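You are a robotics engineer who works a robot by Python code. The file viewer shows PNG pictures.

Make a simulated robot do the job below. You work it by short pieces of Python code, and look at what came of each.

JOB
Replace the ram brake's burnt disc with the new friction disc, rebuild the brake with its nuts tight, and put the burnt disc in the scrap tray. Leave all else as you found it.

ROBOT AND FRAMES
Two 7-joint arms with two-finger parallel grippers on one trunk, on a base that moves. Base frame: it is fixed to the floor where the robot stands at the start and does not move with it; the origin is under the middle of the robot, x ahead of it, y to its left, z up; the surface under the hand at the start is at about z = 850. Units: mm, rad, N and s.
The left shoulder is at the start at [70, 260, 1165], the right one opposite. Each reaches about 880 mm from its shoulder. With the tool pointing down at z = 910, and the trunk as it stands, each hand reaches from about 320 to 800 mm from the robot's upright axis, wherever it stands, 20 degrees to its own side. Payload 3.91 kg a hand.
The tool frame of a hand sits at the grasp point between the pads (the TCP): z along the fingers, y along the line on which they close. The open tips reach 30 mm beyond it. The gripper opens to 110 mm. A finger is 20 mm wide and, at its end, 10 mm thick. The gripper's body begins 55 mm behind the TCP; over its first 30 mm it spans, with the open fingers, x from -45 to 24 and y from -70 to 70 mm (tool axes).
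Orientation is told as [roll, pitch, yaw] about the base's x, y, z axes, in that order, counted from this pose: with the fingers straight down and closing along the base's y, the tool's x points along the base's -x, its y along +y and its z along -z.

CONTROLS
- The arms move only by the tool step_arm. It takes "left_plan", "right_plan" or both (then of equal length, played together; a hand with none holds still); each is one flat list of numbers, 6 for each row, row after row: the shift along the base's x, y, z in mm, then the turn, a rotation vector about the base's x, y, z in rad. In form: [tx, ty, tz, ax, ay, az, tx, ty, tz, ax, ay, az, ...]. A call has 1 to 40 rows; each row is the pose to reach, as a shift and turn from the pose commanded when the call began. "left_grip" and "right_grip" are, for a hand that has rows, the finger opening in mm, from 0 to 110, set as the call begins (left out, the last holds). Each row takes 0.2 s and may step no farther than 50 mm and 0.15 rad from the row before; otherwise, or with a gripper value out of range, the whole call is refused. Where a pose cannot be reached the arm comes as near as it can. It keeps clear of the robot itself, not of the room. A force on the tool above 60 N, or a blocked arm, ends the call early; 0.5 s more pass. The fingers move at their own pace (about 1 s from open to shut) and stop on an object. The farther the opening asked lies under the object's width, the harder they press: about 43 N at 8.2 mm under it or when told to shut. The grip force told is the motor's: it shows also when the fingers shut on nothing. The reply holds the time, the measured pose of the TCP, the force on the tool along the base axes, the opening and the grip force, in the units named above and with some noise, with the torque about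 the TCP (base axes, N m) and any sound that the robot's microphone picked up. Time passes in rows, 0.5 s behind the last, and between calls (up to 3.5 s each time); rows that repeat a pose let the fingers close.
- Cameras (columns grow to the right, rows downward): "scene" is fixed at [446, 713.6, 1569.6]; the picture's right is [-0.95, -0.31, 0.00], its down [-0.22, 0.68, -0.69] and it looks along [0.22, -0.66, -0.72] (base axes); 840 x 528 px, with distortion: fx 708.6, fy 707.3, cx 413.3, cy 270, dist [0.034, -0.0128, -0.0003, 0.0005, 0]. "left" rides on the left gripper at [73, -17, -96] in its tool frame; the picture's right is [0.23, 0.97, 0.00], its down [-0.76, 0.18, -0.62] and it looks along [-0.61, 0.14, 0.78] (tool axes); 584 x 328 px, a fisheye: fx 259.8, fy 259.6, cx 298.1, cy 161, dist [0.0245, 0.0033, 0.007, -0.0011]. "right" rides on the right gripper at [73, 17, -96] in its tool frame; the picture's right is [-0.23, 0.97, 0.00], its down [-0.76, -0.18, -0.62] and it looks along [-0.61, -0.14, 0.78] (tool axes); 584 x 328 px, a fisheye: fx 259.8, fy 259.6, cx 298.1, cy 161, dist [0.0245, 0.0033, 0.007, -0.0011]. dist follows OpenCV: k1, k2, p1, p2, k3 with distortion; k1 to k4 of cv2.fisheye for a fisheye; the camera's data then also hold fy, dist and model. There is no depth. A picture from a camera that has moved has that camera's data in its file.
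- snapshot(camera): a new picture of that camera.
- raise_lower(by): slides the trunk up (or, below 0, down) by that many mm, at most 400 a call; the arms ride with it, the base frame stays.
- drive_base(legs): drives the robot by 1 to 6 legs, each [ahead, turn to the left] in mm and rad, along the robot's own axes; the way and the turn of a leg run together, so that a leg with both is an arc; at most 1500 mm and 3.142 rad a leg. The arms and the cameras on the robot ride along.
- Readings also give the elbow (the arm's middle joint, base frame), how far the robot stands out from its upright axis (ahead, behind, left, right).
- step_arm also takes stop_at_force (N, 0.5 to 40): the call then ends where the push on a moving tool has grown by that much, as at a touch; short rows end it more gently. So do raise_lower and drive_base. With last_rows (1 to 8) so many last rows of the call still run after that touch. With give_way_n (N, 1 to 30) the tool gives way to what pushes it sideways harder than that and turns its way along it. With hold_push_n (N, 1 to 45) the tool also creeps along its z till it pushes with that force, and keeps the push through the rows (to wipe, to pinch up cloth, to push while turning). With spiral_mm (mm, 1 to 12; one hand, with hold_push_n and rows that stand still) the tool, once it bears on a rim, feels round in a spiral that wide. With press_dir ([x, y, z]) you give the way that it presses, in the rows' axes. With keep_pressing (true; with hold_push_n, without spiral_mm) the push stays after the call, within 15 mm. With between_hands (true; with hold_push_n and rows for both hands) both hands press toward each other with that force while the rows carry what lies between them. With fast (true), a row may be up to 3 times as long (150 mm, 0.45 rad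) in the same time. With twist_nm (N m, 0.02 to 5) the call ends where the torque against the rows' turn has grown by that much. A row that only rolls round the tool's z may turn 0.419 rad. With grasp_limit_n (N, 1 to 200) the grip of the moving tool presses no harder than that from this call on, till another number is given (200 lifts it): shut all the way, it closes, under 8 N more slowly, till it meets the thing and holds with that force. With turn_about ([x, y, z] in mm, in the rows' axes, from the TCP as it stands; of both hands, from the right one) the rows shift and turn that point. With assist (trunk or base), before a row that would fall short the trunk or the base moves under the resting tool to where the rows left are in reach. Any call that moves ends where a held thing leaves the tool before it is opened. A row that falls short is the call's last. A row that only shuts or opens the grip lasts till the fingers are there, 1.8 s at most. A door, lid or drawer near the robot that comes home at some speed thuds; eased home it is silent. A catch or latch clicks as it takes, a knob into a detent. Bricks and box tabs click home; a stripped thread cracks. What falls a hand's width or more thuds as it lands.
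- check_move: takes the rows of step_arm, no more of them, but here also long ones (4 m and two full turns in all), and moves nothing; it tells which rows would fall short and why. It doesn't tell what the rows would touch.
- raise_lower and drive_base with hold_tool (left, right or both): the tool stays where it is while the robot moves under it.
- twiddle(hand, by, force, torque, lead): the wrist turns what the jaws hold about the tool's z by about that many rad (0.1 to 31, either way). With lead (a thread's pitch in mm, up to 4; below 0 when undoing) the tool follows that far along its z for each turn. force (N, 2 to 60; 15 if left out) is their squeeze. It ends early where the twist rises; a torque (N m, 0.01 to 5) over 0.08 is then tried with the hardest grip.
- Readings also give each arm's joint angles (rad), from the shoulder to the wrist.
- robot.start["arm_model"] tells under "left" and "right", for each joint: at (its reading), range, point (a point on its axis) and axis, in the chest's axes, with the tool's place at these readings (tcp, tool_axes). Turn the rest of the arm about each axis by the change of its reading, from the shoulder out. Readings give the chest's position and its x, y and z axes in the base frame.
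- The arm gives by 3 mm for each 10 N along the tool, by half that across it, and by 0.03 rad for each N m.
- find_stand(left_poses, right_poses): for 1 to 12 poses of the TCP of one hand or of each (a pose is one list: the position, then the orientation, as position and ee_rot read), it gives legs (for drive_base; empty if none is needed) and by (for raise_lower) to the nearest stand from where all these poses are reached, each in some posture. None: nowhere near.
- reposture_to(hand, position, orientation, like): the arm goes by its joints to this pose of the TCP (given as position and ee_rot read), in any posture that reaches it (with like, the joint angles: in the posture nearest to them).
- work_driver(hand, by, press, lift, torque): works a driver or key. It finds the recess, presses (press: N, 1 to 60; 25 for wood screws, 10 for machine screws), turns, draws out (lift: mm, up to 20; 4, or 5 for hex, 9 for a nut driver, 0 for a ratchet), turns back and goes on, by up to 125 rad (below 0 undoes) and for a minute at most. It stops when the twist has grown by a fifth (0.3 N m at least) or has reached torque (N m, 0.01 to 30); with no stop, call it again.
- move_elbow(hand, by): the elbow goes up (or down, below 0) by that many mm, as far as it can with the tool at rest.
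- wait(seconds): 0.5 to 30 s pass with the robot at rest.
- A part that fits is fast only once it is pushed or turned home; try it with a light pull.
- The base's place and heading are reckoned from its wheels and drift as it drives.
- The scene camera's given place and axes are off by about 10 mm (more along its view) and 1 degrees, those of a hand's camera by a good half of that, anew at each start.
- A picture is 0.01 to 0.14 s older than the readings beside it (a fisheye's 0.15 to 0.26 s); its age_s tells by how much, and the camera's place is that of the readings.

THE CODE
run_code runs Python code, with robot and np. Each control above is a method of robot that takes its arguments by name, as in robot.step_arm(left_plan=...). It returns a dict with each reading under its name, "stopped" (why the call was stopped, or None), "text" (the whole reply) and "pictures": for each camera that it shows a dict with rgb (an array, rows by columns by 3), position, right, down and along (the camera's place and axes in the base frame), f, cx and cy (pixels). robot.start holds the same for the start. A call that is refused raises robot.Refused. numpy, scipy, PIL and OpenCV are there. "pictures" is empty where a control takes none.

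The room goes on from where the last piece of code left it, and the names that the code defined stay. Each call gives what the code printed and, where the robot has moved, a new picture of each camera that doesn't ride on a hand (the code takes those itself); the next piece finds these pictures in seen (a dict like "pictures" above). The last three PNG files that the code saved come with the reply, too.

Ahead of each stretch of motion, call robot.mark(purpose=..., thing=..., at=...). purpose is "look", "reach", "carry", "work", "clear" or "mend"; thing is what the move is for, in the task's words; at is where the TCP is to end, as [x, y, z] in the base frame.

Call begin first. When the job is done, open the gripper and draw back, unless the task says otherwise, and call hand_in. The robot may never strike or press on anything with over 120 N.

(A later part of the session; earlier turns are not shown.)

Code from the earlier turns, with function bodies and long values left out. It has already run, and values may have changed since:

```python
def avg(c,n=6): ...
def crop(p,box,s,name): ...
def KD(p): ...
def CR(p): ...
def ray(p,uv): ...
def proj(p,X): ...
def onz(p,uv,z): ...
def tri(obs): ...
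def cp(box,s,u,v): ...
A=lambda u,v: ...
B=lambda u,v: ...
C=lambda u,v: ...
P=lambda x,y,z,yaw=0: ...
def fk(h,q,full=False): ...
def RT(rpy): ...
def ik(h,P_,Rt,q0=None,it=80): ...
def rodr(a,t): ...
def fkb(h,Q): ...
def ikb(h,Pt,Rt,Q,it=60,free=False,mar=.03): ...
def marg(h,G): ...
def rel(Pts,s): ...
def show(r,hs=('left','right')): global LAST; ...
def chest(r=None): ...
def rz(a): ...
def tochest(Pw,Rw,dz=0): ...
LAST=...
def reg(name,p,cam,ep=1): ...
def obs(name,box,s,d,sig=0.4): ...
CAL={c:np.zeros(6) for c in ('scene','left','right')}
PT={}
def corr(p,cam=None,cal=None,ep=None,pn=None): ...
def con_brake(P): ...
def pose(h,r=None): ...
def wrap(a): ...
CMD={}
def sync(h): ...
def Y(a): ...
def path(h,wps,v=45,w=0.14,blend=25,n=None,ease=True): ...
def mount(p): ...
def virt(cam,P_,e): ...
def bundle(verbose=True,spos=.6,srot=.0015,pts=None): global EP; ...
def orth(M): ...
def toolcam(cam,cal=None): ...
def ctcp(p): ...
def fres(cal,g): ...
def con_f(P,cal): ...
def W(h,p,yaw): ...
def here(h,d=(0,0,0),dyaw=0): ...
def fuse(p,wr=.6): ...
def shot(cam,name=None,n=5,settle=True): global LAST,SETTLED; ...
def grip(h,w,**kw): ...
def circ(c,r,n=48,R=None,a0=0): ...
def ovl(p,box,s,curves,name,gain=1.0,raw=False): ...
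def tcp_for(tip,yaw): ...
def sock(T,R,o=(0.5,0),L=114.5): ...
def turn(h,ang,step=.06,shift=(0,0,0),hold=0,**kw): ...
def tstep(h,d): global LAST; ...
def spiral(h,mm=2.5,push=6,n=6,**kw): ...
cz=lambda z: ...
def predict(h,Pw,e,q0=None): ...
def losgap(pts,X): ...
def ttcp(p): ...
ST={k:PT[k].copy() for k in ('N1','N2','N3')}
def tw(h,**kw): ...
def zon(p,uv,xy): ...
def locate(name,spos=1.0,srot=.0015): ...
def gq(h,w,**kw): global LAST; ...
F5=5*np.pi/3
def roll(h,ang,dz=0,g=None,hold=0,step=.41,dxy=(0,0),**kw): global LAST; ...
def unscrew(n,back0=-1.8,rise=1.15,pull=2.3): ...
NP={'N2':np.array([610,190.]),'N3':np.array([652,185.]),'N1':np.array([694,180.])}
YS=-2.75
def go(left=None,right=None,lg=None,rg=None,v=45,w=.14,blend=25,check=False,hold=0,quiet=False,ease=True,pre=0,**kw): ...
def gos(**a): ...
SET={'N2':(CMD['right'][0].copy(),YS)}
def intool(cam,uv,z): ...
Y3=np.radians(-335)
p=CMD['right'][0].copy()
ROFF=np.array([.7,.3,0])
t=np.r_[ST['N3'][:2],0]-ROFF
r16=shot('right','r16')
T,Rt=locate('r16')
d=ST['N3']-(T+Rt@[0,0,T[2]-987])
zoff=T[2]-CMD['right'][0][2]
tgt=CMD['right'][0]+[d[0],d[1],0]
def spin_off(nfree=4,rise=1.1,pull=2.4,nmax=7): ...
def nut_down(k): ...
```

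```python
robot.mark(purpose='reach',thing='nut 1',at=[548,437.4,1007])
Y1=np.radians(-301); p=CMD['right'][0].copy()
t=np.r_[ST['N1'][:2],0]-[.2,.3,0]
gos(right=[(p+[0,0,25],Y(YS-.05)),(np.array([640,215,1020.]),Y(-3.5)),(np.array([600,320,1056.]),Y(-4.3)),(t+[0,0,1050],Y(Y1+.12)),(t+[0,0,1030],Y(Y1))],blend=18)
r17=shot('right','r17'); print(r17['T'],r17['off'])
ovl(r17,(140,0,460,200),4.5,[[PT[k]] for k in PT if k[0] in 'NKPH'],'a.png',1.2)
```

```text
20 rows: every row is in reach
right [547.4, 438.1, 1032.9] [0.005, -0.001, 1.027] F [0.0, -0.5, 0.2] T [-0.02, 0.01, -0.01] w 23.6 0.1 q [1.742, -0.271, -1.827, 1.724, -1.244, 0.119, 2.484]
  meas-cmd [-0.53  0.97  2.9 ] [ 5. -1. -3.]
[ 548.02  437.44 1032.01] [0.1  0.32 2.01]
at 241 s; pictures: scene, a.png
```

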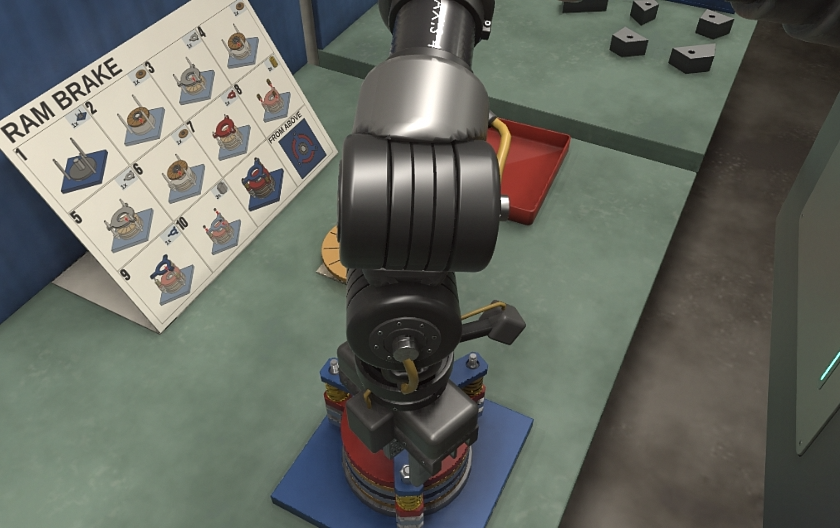

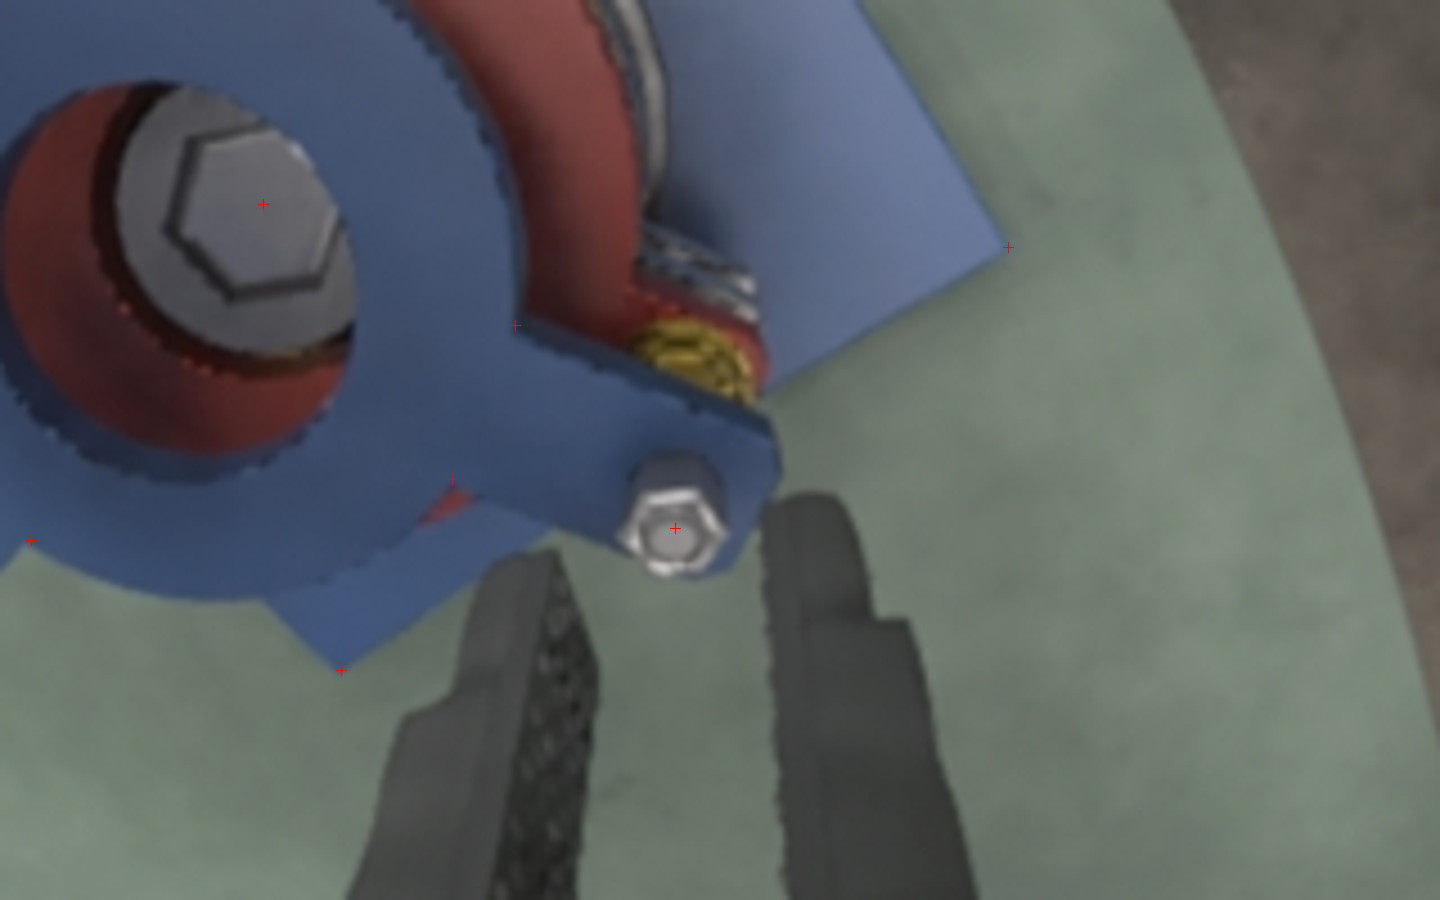

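```python
obs('r17',(140,0),4.5,dict(N1=(673,533),PNL=(1006,250),PFL=(337,671),HX=(256,209,.6)),.35)
T,Rt=locate('r17')
d=ST['N1']-(T+Rt@[0,0,T[2]-987]); print(d)
CMD['right'][0][2]=T[2]
tgt=CMD['right'][0]+[d[0],d[1],0]; tgt[2]=1007.3; Y1+=.12
go(right=[(tgt+[0,0,10],Y(Y1)),(tgt,Y(Y1))],v=10,blend=3)
robot.mark(purpose='work',thing='spin nut 1 off',at=[548,437.4,1014])
ok=spin_off(nfree=5); print(ok)
if ok: print(nut_down('N1'),CMD['right'])
```

```text
r17 shift [-0.5   0.01 -0.74] res [-0.3 -0.  -0.  -0.1  0.4  0.4  0.5 -0.3] TCP [ 547.44  437.58 1031.3 ] vs cmd [-0.49  0.45  1.3 ]
[ 0.93 -0.31 -0.03]
right [549.0, 437.3, 1007.6] [0.006, 0.002, 1.152] F [-0.4, -0.5, -0.2] T [-0.02, -0.01, -0.02] w 23.6 0.1 q [1.703, -0.283, -1.878, 1.698, -1.213, 0.087, 2.346]
  meas-cmd [0.15 0.49 0.3 ] [6. 2. 2.]
  roll 5.24 [549.2, 437.3, 1008.0] [0.005, -0.002, 0.108] F [1.6, 0.7, 0.1] T [-0.03, -0.04, -0.01] w 12.8 12.0 j5,7 -0.906 -2.787 t 246.2 
  roll -5.24 [549.3, 436.1, 1007.0] [-0.001, -0.001, 1.151] F [0.6, 0.0, 0.6] T [0.02, 0.01, -0.01] w 21.5 0.0 j5,7 -1.232 2.344 t 249.7 
  roll 5.24 [547.7, 437.4, 1009.5] [0.004, 0.004, 0.11] F [-1.4, 1.2, 3.3] T [0.01, 0.02, -0.02] w 12.4 14.1 j5,7 -0.869 -2.779 t 254.0 
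  roll -5.24 [549.3, 436.9, 1008.7] [0.002, 0.001, 1.15] F [0.7, -0.3, -0.5] T [0.0, 0.0, 0.0] w 21.4 0.0 j5,7 -1.248 2.335 t 257.5 
  roll 5.24 [548.7, 436.6, 1011.1] [0.002, -0.004, 0.104] F [2.3, 0.9, 0.0] T [-0.05, -0.01, -0.01] w 12.4 12.4 j5,7 -0.876 -2.77 t 261.6 
  roll -5.24 [549.2, 436.7, 1010.4] [0.002, -0.001, 1.152] F [0.3, 0.3, -1.1] T [-0.02, 0.03, -0.02] w 21.6 0.0 j5,7 -1.246 2.337 t 265.1 
  roll 5.24 [548.1, 436.7, 1011.8] [0.001, 0.0, 0.113] F [-2.5, -1.3, 4.2] T [0.01, 0.0, 0.02] w 12.4 13.3 j5,7 -0.883 -2.78 t 269.2 
  roll -5.24 [548.6, 436.2, 1011.0] [0.001, 0.001, 1.145] F [-1.1, 0.0, -0.3] T [0.02, -0.01, 0.02] w 21.4 0.0 j5,7 -1.239 2.354 t 273.1 
  roll 5.24 [548.6, 437.6, 1012.1] [0.0, 0.004, 0.106] F [-2.1, -0.5, -3.0] T [-0.07, 0.02, 0.02] w 12.3 14.5 j5,7 -0.876 -2.772 t 277.1 
  roll -5.24 [550.0, 437.3, 1011.8] [0.0, 0.003, 1.148] F [0.3, 0.7, -0.4] T [-0.01, -0.04, 0.0] w 21.6 0.1 j5,7 -1.255 2.342 t 280.9 
  roll 5.24 [548.6, 437.3, 1016.5] [0.003, -0.002, 0.107] F [0.2, -0.1, -0.5] T [0.03, 0.01, -0.02] w 12.5 12.6 j5,7 -0.885 -2.77 t 285.1 ['left_mean force: [0.03, -0.03, -1.13]', 'right_mean force: [-0.19, -0.13, -0.3]']
True
22 rows: every row is in reach
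right [692.7, 178.4, 892.2] [-0.001, 0.002, -2.749] F [0.9, -0.1, -0.6] T [-0.02, -0.02, 0.01] w 12.5 12.2 q [1.518, 0.284, -2.073, 1.501, -1.049, -0.017, -0.787]
  meas-cmd [-1.3 -1.6  2.2] [-1.  2.  1.]
STOPPED: stopped in row 5 (right hand): the force on the tool changed by as much as was asked; the commanded pose now lies on the row's line, as far along as the tool got
right [694.0, 179.3, 879.8] [-0.001, 0.002, -2.747] F [-1.1, -0.4, 0.9] T [0.04, 0.0, -0.02] w 12.5 12.4 q [1.497, 0.274, -2.08, 1.473, -1.037, -0.023, -0.803]
  grip 23.5 0.0 F [0.2, 0.4, 0.0] T [-0.01, -0.01, 0.0]  t 293.4
True [array([694.  , 180.  , 879.81]), array([ 0.  ,  0.  , -2.75])]
at 294 s; pictures: scene, a.png
```

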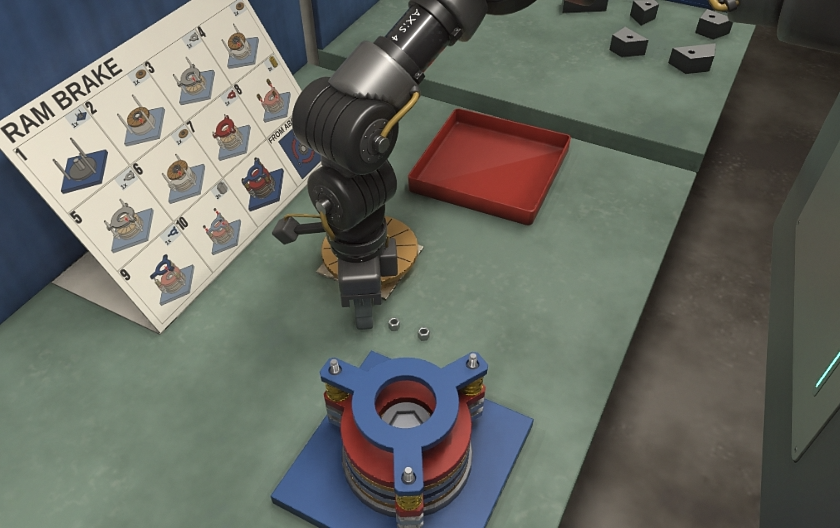

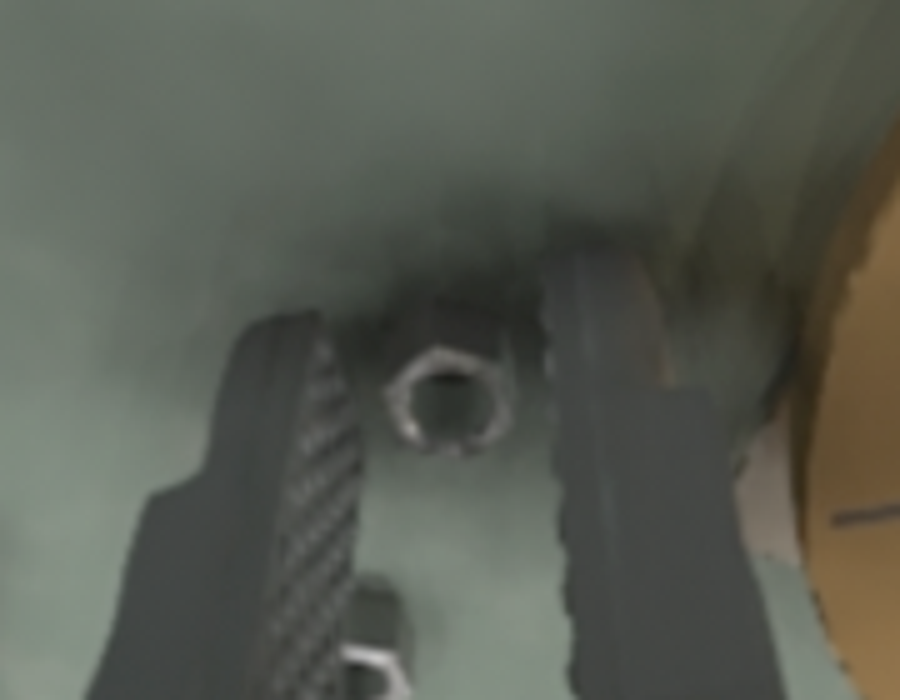

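```python
bundle(verbose=False,spos=.8)
C0=(PT['N1']+PT['N2']+PT['N3'])/3; ST={k:PT[k].copy() for k in ('N1','N2','N3')}
A0=np.mean([wrap(np.arctan2(*(PT[k]-C0)[1::-1])-a) for k,a in (('N3',0),('N1',2*np.pi/3),('N2',-2*np.pi/3))]); print(C0,np.degrees(A0),ST,CAL)
def pol(r,a,z,c=None): c=C0 if c is None else c; return np.array([c[0]+r*np.cos(A0+a),c[1]+r*np.sin(A0+a),z])
YC=A0-np.pi/2; g=pol(40.15,np.pi,0)
robot.mark(purpose='reach',thing='blue cap',at=[float(g[0]),float(g[1]),995.5])
p=CMD['right'][0].copy()
go(right=[(p+[0,0,28],Y(YS))],v=20,ease=False,quiet=True)
gos(right=[(np.array([670,205,1000.]),Y(-2.5)),(np.array([600,300,1052.]),Y(-2.05)),(g+[0,0,1048],Y(YC)),(g+[0,0,1025],Y(YC))],blend=18,rg=42)
r18=shot('right','r18'); print(r18['T'],r18['off'])
def star(c,a,z,Ro=52,Ri=30,w=13,L=95,rh=7):
    o=[circ(np.r_[c[:2],z],Ro,96),circ(np.r_[c[:2],z],Ri,64)]
    for k in range(3):
        Z=rz(a+k*2*np.pi/3); r0=np.sqrt(Ro**2-w*w)
        o.append(np.array([[r0,w,0],[L-5,w,0],[L,w-5,0],[L,-w+5,0],[L-5,-w,0],[r0,-w,0]])@Z.T+np.r_[c[:2],z]); o.append(circ(Z@[80,0,0]+np.r_[c[:2],z],rh,24))
    return o
ovl(r18,(100,0,480,240),4,star(C0,A0,974.3)+[[PT[k]] for k in PT if k[0] in 'PH'],'a.png',1.2)
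```

```text
[575.83 362.17 987.09] -9.875037150830943 {'N1': array([548.26, 437.34, 987.14]), 'N2': array([524.66, 300.8 , 987.05]), 'N3': array([654.56, 348.37, 987.09])} {'scene': array([-1.31,  9.37,  4.03,  0.01,  0.  , -0.01]), 'left': array([-0.98,  1.3 , -4.12,  0.01,  0.01,  0.  ]), 'right': array([ 4.31, -3.52,  0.32,  0.01, -0.  , -0.  ])}
10 rows: every row is in reach
right [537.6, 369.1, 1026.3] [0.004, -0.002, -1.741] F [0.2, 0.1, 0.5] T [-0.02, 0.02, 0.04] w 41.7 0.0 q [1.77, -0.119, -1.874, 1.967, -1.197, 0.058, -0.956]
  meas-cmd [1.33 0.05 1.3 ] [ 4. -2.  2.]
[ 538.36  368.25 1025.37] [ 2.09 -0.8   0.37]
at 298 s; pictures: scene, a.png
```

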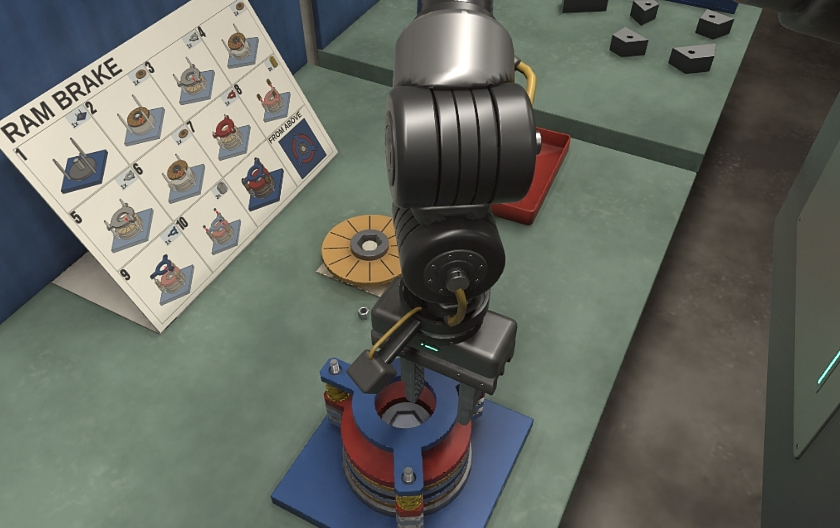

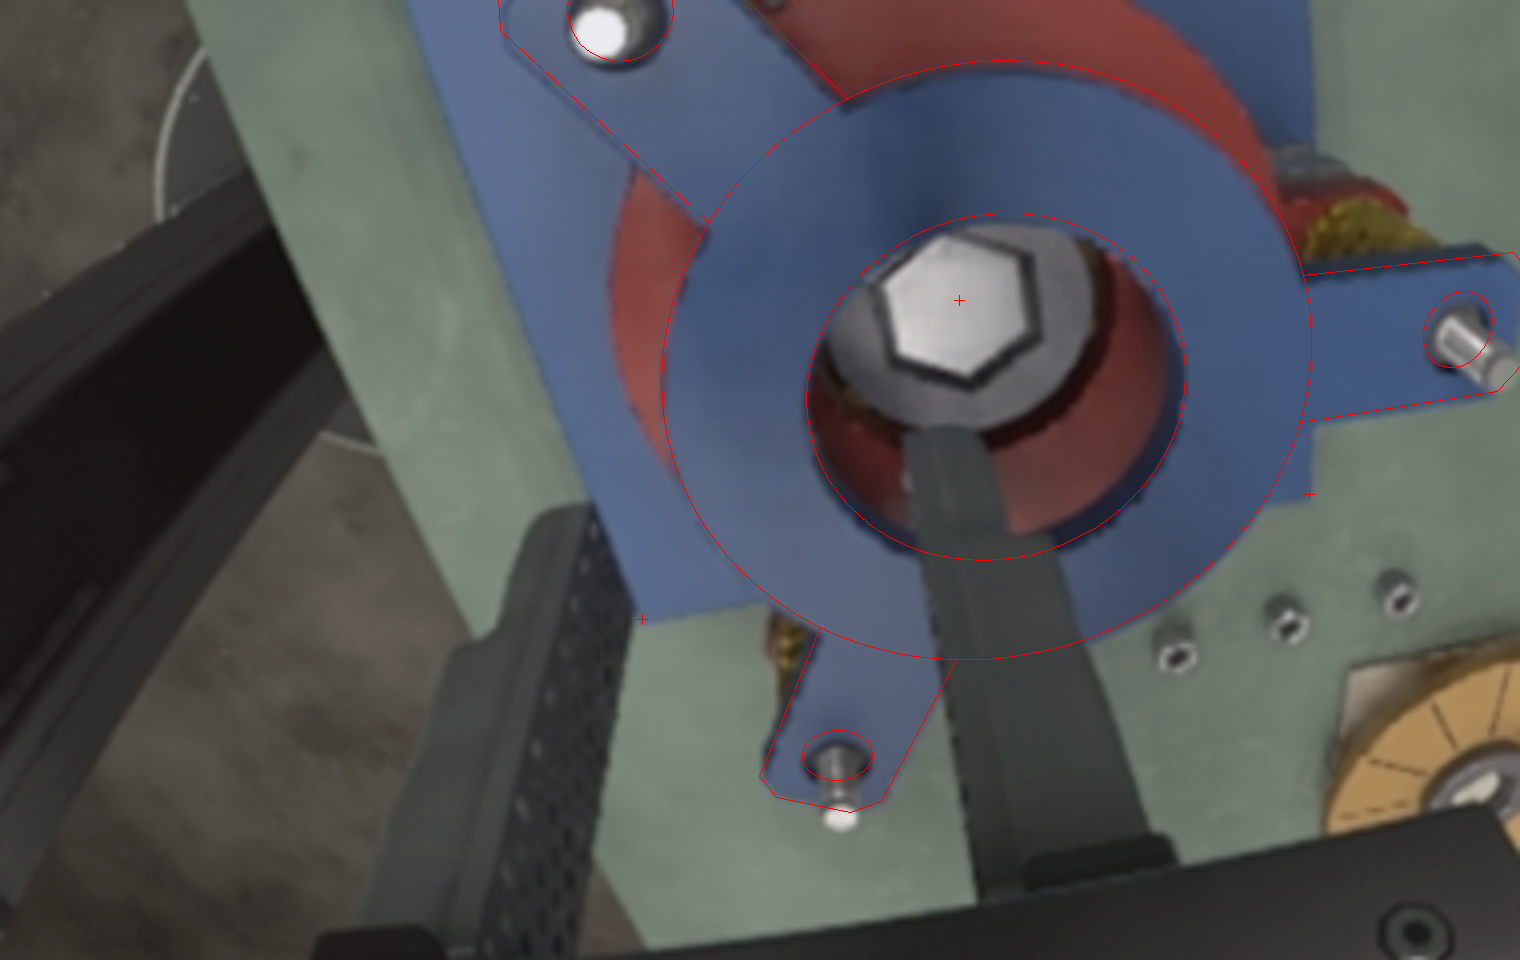

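```python
for k in '123': PT['T'+k]=np.r_[ST['N'+k][:2],988.7]
obs('r18',(100,0),4,dict(T1=(599,34),T2=(840,817),T3=(1500,371,.6),PNR=(641,624),PFR=(1311,501),HX=(957,306)),.35)
s18=shot('scene'); 
T,Rt=locate('r18')
def fix(h,T,Rt=None,k=1.0):
    CMD[h][0]=CMD[h][0]+(T-CMD[h][0])*k
fix('right',T,k=.8)
go(right=[(g+[0,0,1008],Y(YC)),(g+[0,0,995.8],Y(YC))],v=12,blend=3)
gq('right',0,grasp_limit_n=200)
CAPG=(CMD['right'][0].copy(),YC)
r19=shot('right','r19'); F0=np.array(LAST['right_force']); print(LAST['right_force'],LAST['right_ft_torque'])
ovl(r19,(100,0,480,240),4,star(C0,A0,974.3)+[[PT[k]] for k in PT if k[0] in 'PHT'],'a.png',1.2)
robot.mark(purpose='carry',thing='blue cap off the studs to the bench',at=[735,327,882])
go(right=[here('right',(0,0,34))],v=5,stop_at_force=10,ease=False)
r20=shot('right','r20'); show(LAST,('right',))
ovl(r20,(100,0,480,240),4,star(C0,A0,974.3+34)+[[PT[k]] for k in PT if k[0] in 'PHT'],'b.png',1.2)
```

```text
r18 shift [ 0.98  1.08 -0.23] res [ 0.  -0.6 -0.2 -0.1  0.1  0.8  0.4  0.1 -0.7 -0.6  0.1  0.5] TCP [ 539.24  369.46 1025.09] vs cmd [2.97 0.41 0.09]
right [535.7, 368.7, 995.7] [0.004, -0.002, -1.742] F [-0.3, -0.4, -0.1] T [-0.01, 0.01, 0.03] w 41.7 0.0 q [1.719, -0.136, -1.932, 1.946, -1.166, 0.0, -0.967]
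  meas-cmd [-0.57 -0.35 -0.1 ] [ 4. -2.  1.]
  grip 21.6 43.0 F [-0.9, -0.7, 2.2] T [0.02, 0.02, -0.04]  t 299.7
[-0.5, -1.1, 1.5] [-0.03, 0.02, 0.03]
right [531.0, 369.9, 1030.8] [0.002, -0.001, -1.742] F [-0.8, 0.3, -6.4] T [0.04, 0.23, -0.05] w 21.6 43.1 q [1.784, -0.124, -1.868, 1.993, -1.192, 0.061, -0.923]
  meas-cmd [-5.27  0.85  1.  ] [ 2. -1.  1.]
right [531.4, 370.0, 1030.6] [0.004, -0.002, -1.742] F [-0.1, 0.5, -5.5] T [0.03, 0.26, 0.02] w 21.6 43.1 q [1.784, -0.126, -1.869, 1.991, -1.194, 0.063, -0.925]
at 303 s; pictures: scene, a.png, b.png
```

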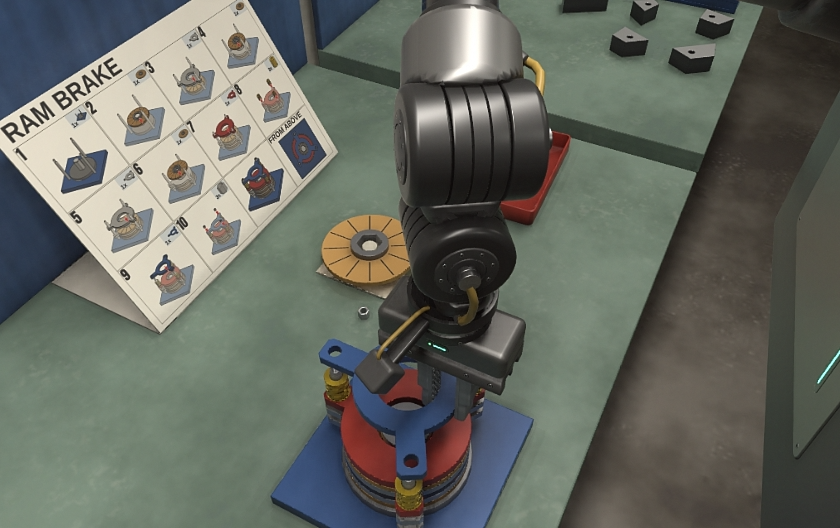

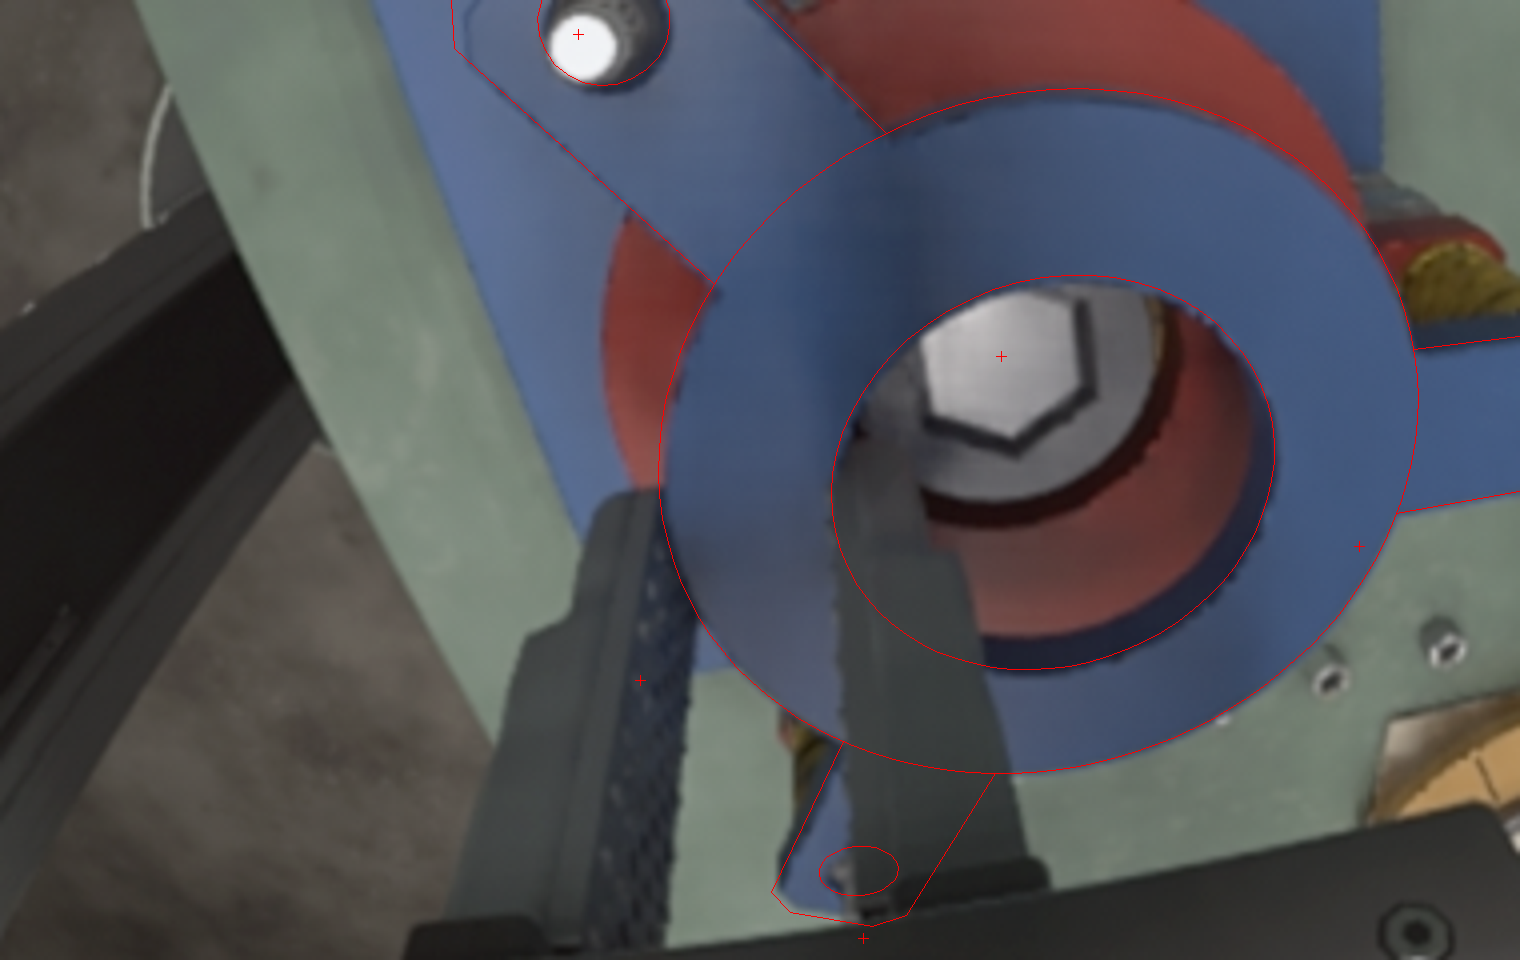

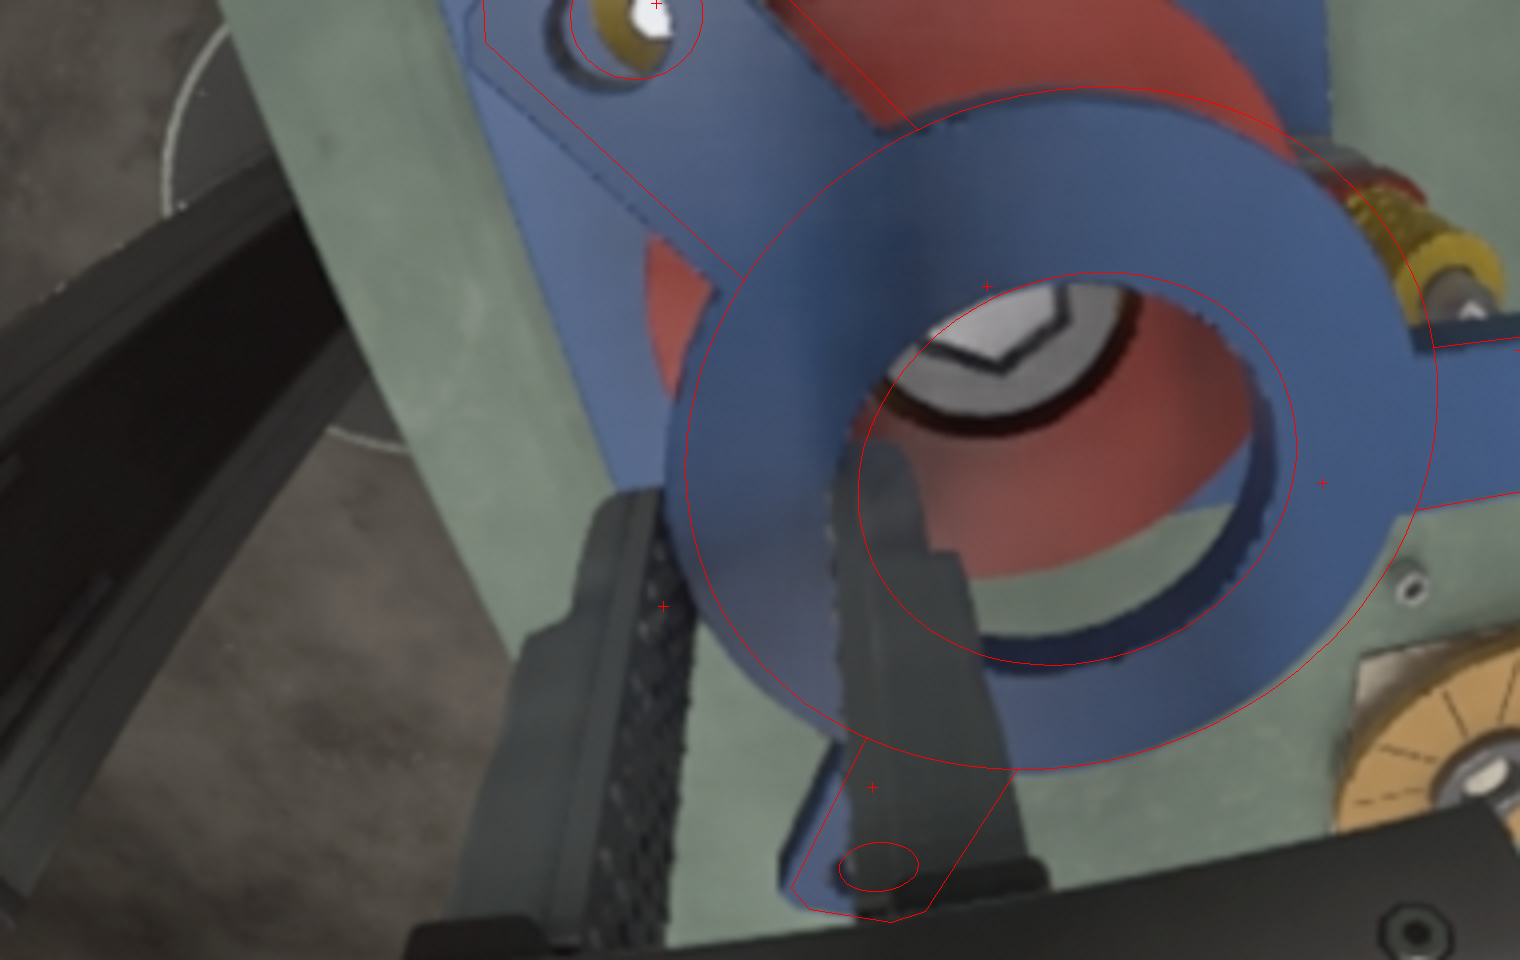

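```python
CAPC=np.array([775,320.]); gc=pol(40.15,np.pi,0,CAPC)
p=CMD['right'][0].copy()
gos(right=[(p+[15,-3,10],Y(YC)),(gc+[0,0,1035],Y(YC)),(gc+[0,0,895],Y(YC))],v=32,blend=25)
r=go(right=[here('right',(0,0,-20))],v=2.5,stop_at_force=6,ease=False)
r21=shot('right'); print(r21['T']); show(LAST,('right',))
```

```text
13 rows: every row is in reach
right [732.4, 328.9, 895.4] [0.002, -0.002, -1.742] F [-0.7, 0.8, -5.9] T [0.04, 0.27, -0.01] w 21.6 43.1 q [1.518, -0.157, -2.187, 1.061, -1.004, 0.232, -1.719]
  meas-cmd [-3.04  2.01  0.4 ] [ 2. -2.  1.]
STOPPED: stopped in row 8 (right hand): the force on the tool changed by as much as was asked; the commanded pose now lies on the row's line, as far along as the tool got
right [732.2, 328.2, 880.6] [0.005, -0.002, -1.741] F [1.3, 0.5, -5.5] T [-0.03, 0.25, 0.02] w 21.6 42.7 q [1.489, -0.169, -2.204, 1.021, -0.988, 0.23, -1.735]
[732.6  327.44 879.96]
right [732.2, 328.0, 880.6] [0.005, -0.002, -1.742] F [-0.2, -0.8, -4.7] T [0.03, 0.34, 0.06] w 21.6 43.4 q [1.489, -0.169, -2.204, 1.021, -0.988, 0.23, -1.733]
at 309 s; pictures: scene
```

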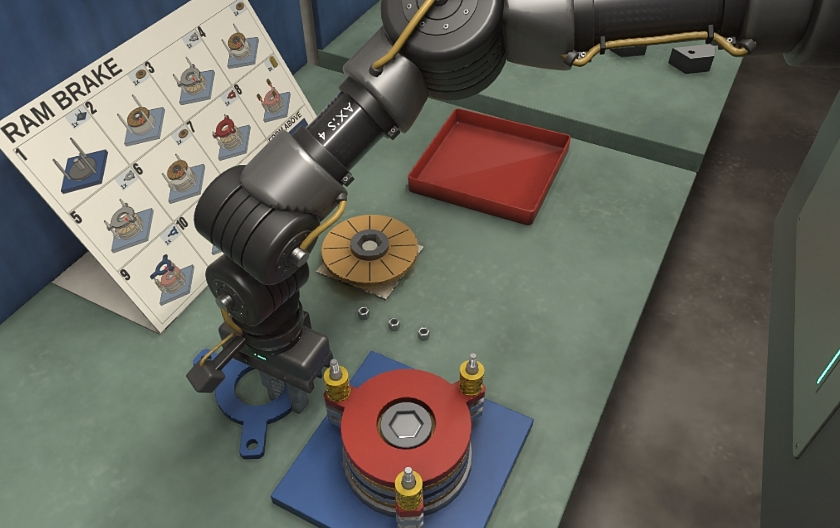

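```python
robot.mark(purpose='clear',thing='blue cap',at=[735,327,930])
gq('right',42)
r22=shot('right'); print(r22['T'],r22['off'])
SET['cap']=(r22['T'].copy(),YC)
ovl(r22,(100,0,480,240),4,star(r22['T']-pol(40.15,np.pi,0,(0,0)),A0,860.5),'a.png',1.2)
fix('right',r22['T'],k=.7)
YSP=A0-np.pi
robot.mark(purpose='reach',thing='spring 3',at=[654.6,348.4,977])
p=CMD['right'][0].copy(); t=np.r_[ST['N3'][:2],0]
gos(right=[(p+[0,0,30],Y(YC)),(p+[0,0,140],Y(-2.3)),(t+[25,-5,1045],Y(-2.95)),(t+[0,0,1038],Y(YSP+.1)),(t+[0,0,1022],Y(YSP))],blend=15)
r23=shot('right','r23'); print(r23['T'],r23['off'])
def spr(c,z0=933.3,h=31): return [circ(np.r_[c[:2],z0],12),circ(np.r_[c[:2],z0+h],12)]
ovl(r23,(100,0,480,240),4,sum([spr(ST[k]) for k in ST],[])+[(c,'cyan') for c in star(C0,A0,933.3,Ro=66,L=94)]+[[PT[k]] for k in PT if k[0] in 'PHT'],'b.png',1.2)
```

```text
grip 42.7 0.1 F [1.1, 0.3, 0.2] T [-0.02, -0.01, 0.01]  t 309.5
[732.1  328.09 880.55] [-3.35  1.2  -0.07]
14 rows: every row is in reach
right [656.3, 347.8, 1022.4] [0.006, 0.0, 2.966] F [0.9, -0.3, 0.3] T [0.0, 0.02, 0.02] w 42.7 0.0 q [1.73, -0.049, -1.904, 1.567, -1.234, 0.161, 0.171]
  meas-cmd [ 1.74 -0.57  0.4 ] [ 6.  0. -3.]
[ 655.81  347.45 1021.76] [ 1.25 -0.91 -0.24]
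at 314 s; pictures: scene, a.png, b.png
```

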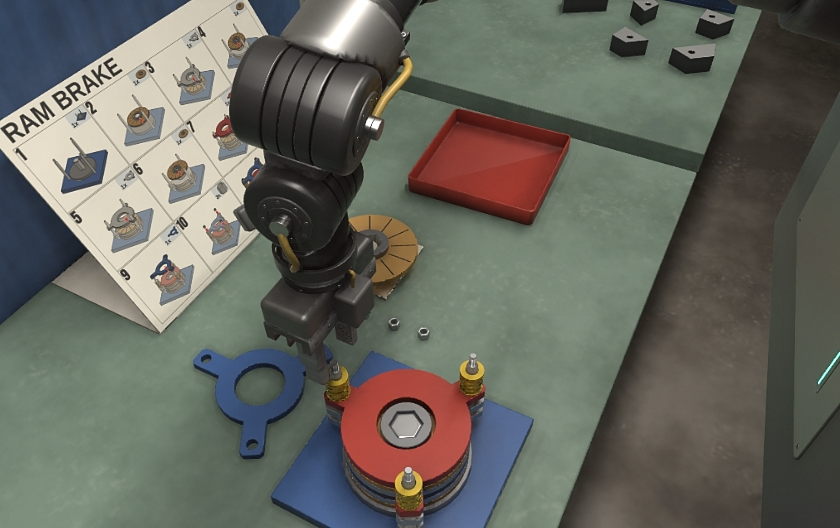

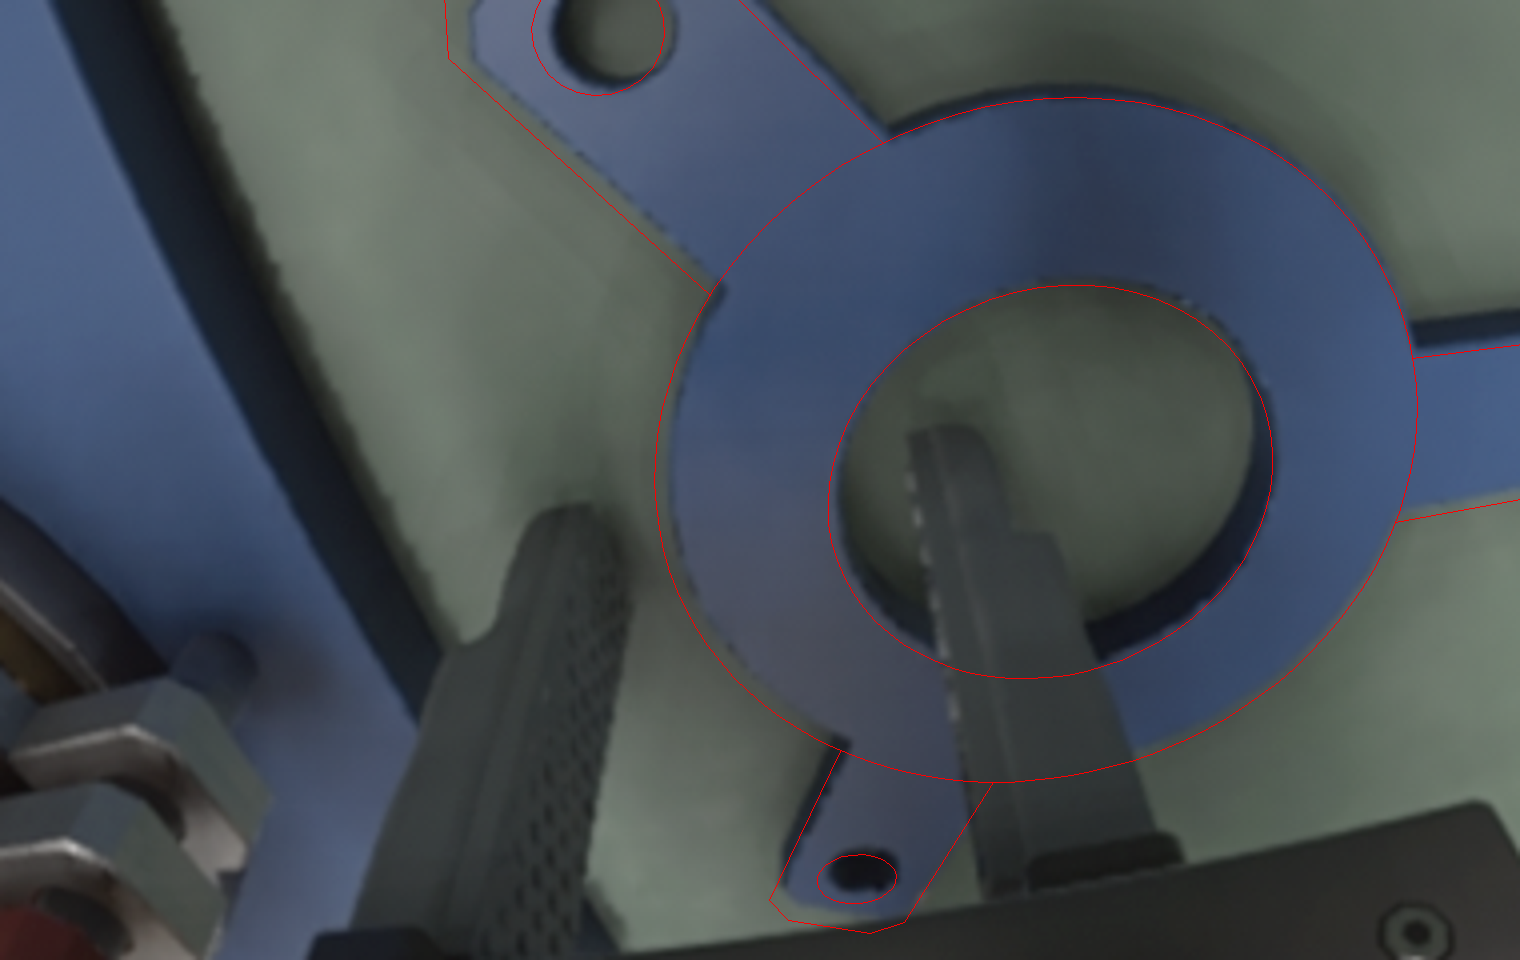

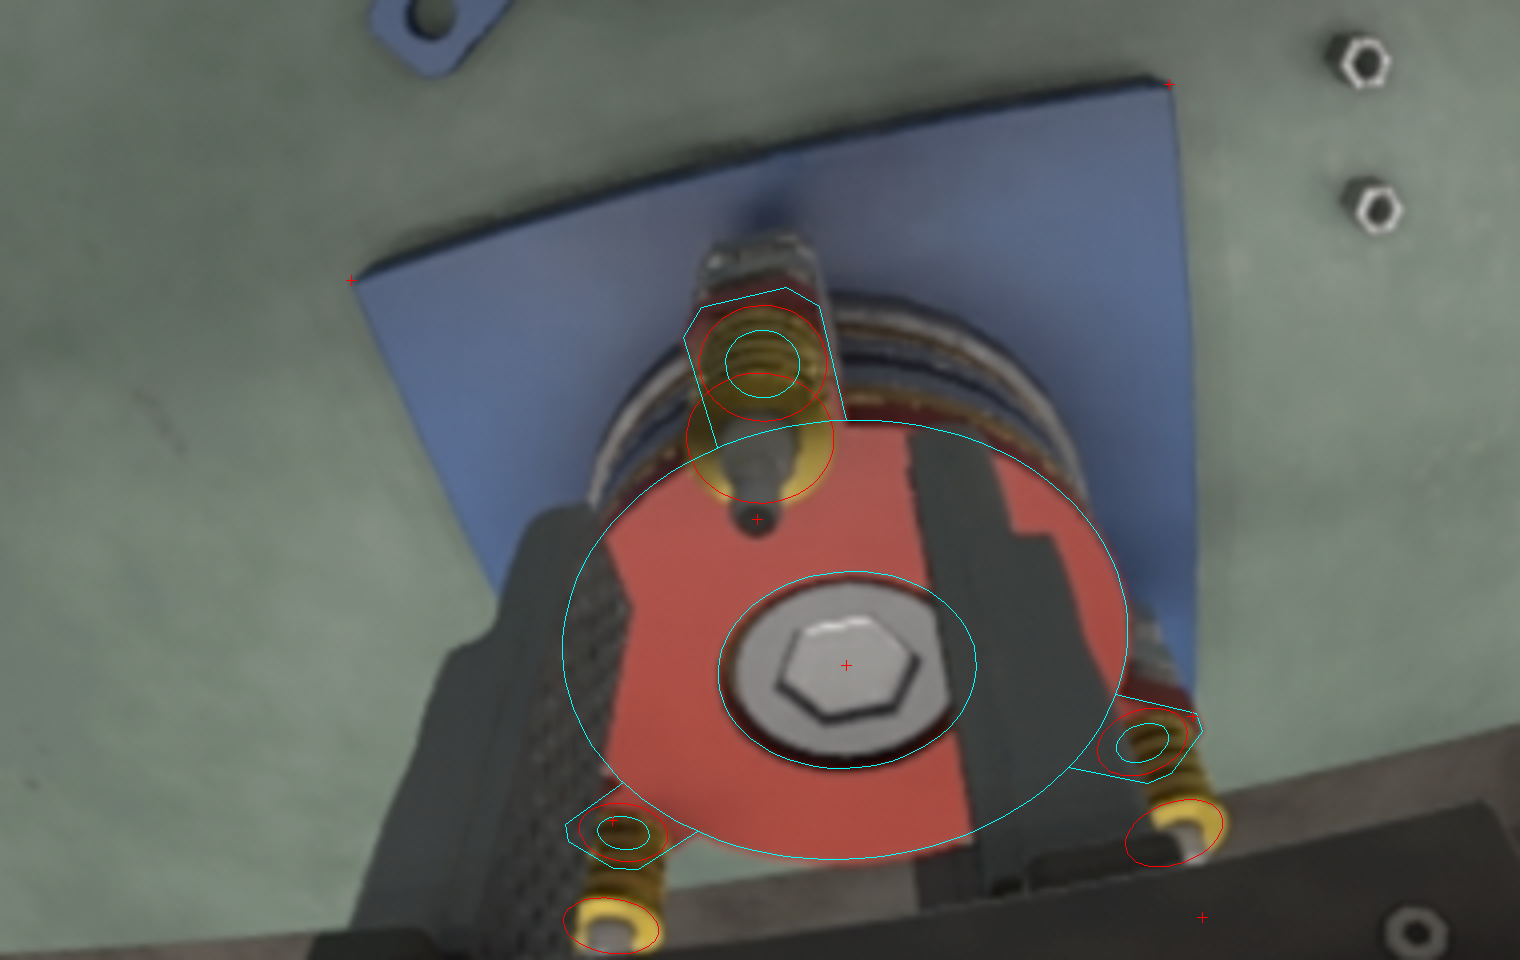

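```python
obs('r23',(100,0),4,dict(T3=(756,520),PFL=(355,285),PFR=(1171,86),HX=(848,668)),.35)
T,Rt=locate('r23')
SP={'N3':np.array([565,198.]),'N1':np.array([520,205.]),'N2':np.array([475,212.])}
def spring_out(k,yaw,yset):
    t=np.r_[ST[k][:2],0]
    r=go(right=[(t+[0,0,1000],Y(yaw)),(t+[0,0,977],Y(yaw))],v=14,blend=3,rg=38)
    gq('right',0,grasp_limit_n=15)
    if not 20<LAST['right_grip_width']<26: return False
    robot.mark(purpose='carry',thing=f'spring {k[1]} to the bench',at=[*map(float,SP[k]),894])
    r=go(right=[here('right',(0,0,60))],v=5,stop_at_force=7,ease=False)
    if r['stopped']: return False
    p=CMD['right'][0].copy(); t=np.r_[SP[k],0]; m=p*[1,1,0]*.15+t*.85
    gos(right=[(p+[0,0,12],Y(yaw)),(m+[0,0,1045],Y(yaw*.3+yset*.7)),(t+[0,0,985],Y(yset)),(t+[0,0,903],Y(yset))],blend=15,v=40)
    r=go(right=[here('right',(0,0,-16))],v=2.5,stop_at_force=3,ease=False)
    if not r['stopped']: return False
    robot.mark(purpose='clear',thing=f'spring {k[1]}',at=[*map(float,SP[k]),940]); gq('right',38)
    p=shot('right'); SET['S'+k]=(p['T'].copy(),yset); print('set',p['T']); ovl(p,(180,40,400,220),4,spr(p['T'],850.5),'a.png',1.3); return True
fix('right',T,k=.6)
print(spring_out('N3',YSP,YSP))
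```

```text
r23 shift [ 0.24 -0.38  0.35] res [ 0.5  0.4 -0.6 -0.5 -0.3  0.1 -0.1 -0.4] TCP [ 656.26  347.24 1022.01] vs cmd [ 1.7  -1.13  0.01]
right [655.5, 348.1, 977.9] [0.006, 0.0, 2.968] F [0.0, 0.7, 0.2] T [0.02, -0.05, -0.02] w 37.4 0.1 q [1.646, -0.063, -1.953, 1.52, -1.192, 0.094, 0.138]
  meas-cmd [ 0.94 -0.27  0.9 ] [ 6.  0. -1.]
  grip 24.0 12.4 F [2.1, 2.3, 0.3] T [0.03, -0.02, 0.02]  t 316.7
right [654.3, 347.7, 1037.0] [0.004, 0.002, 2.968] F [0.1, 0.6, -0.5] T [0.0, -0.03, 0.04] w 24.0 13.1 q [1.796, -0.054, -1.948, 1.6, -1.18, 0.213, 0.208]
  meas-cmd [-0.26 -0.67  0.  ] [ 4.  2. -1.]
10 rows: every row is in reach
right [565.1, 196.1, 902.0] [0.004, 0.0, 2.968] F [-0.3, 0.2, -0.6] T [0.01, -0.03, -0.04] w 24.0 12.5 q [1.541, 0.307, -2.105, 2.016, -1.087, -0.25, 0.208]
  meas-cmd [ 0.1 -1.9 -1. ] [ 4.  0. -1.]
STOPPED: stopped in row 7 (right hand): the force on the tool changed by as much as was asked; the commanded pose now lies on the row's line, as far along as the tool got
right [564.1, 198.4, 891.5] [0.004, 0.0, 2.968] F [-0.2, -0.3, 0.9] T [0.01, 0.03, -0.03] w 24.0 12.2 q [1.518, 0.304, -2.11, 1.997, -1.079, -0.265, 0.194]
  grip 38.1 0.0 F [1.2, -0.4, 0.5] T [-0.04, 0.01, -0.01]  t 324.4
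set [561.77 198.52 889.73]
True
at 325 s; pictures: scene, a.png
```

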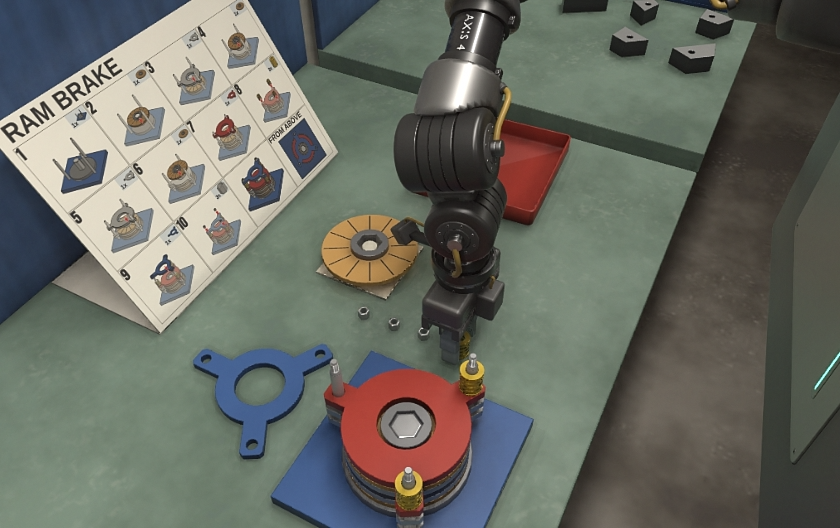

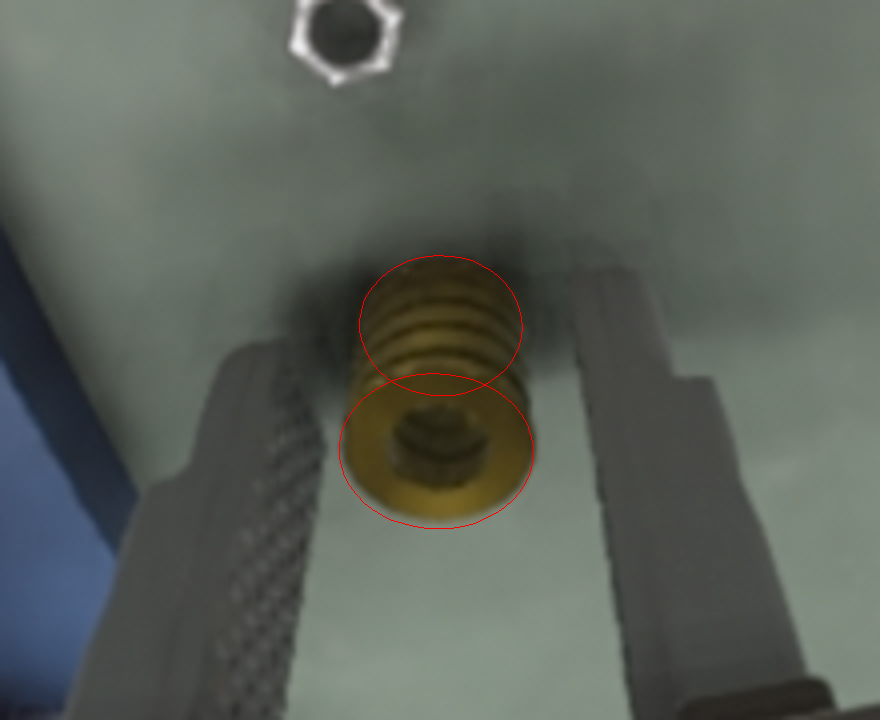

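```python
CMD['right'][1][0]+=.003
def to_stud(k,yaw,z=1022,name=None,**kw):
    p=CMD['right'][0].copy(); y=CMD['right'][1][2]; t=np.r_[ST[k][:2],0]
    gos(right=[(p+[0,0,35],Y(y)),(p*[1,1,0]*.95+t*.05+[0,0,1010],Y(y)),(p*[1,1,0]*.6+t*.4+[0,0,1048],Y((y+yaw)/2)),(t+[0,0,1045],Y(yaw)),(t+[0,0,z],Y(yaw))],blend=15,v=40,**kw)
    p=shot('right',name); print(p['T'],p['off']); return p
robot.mark(purpose='reach',thing='spring 1',at=[548.3,437.3,977])
r24=to_stud('N1',YSP,name='r24')
ovl(r24,(100,0,480,240),3,sum([spr(ST[k]) for k in ST],[])+[[PT[k]] for k in PT if k[0] in 'PHT'],'b.png',1.2)
if np.linalg.norm(r24['off'][:2])<3:
    fix('right',r24['T'],k=.4); print(spring_out('N1',YSP,YSP))
```

```text
11 rows: every row is in reach
right [545.2, 439.5, 1023.3] [0.004, 0.0, 2.968] F [0.2, -0.5, 0.3] T [-0.01, -0.02, -0.01] w 38.1 0.2 q [1.773, -0.288, -1.854, 1.73, -1.208, 0.141, 0.567]
  meas-cmd [-3.06  2.16  1.3 ] [ 4.  0. -1.]
[ 544.78  439.01 1022.09] [-3.48  1.68  0.09]
at 328 s; pictures: scene, b.png
```

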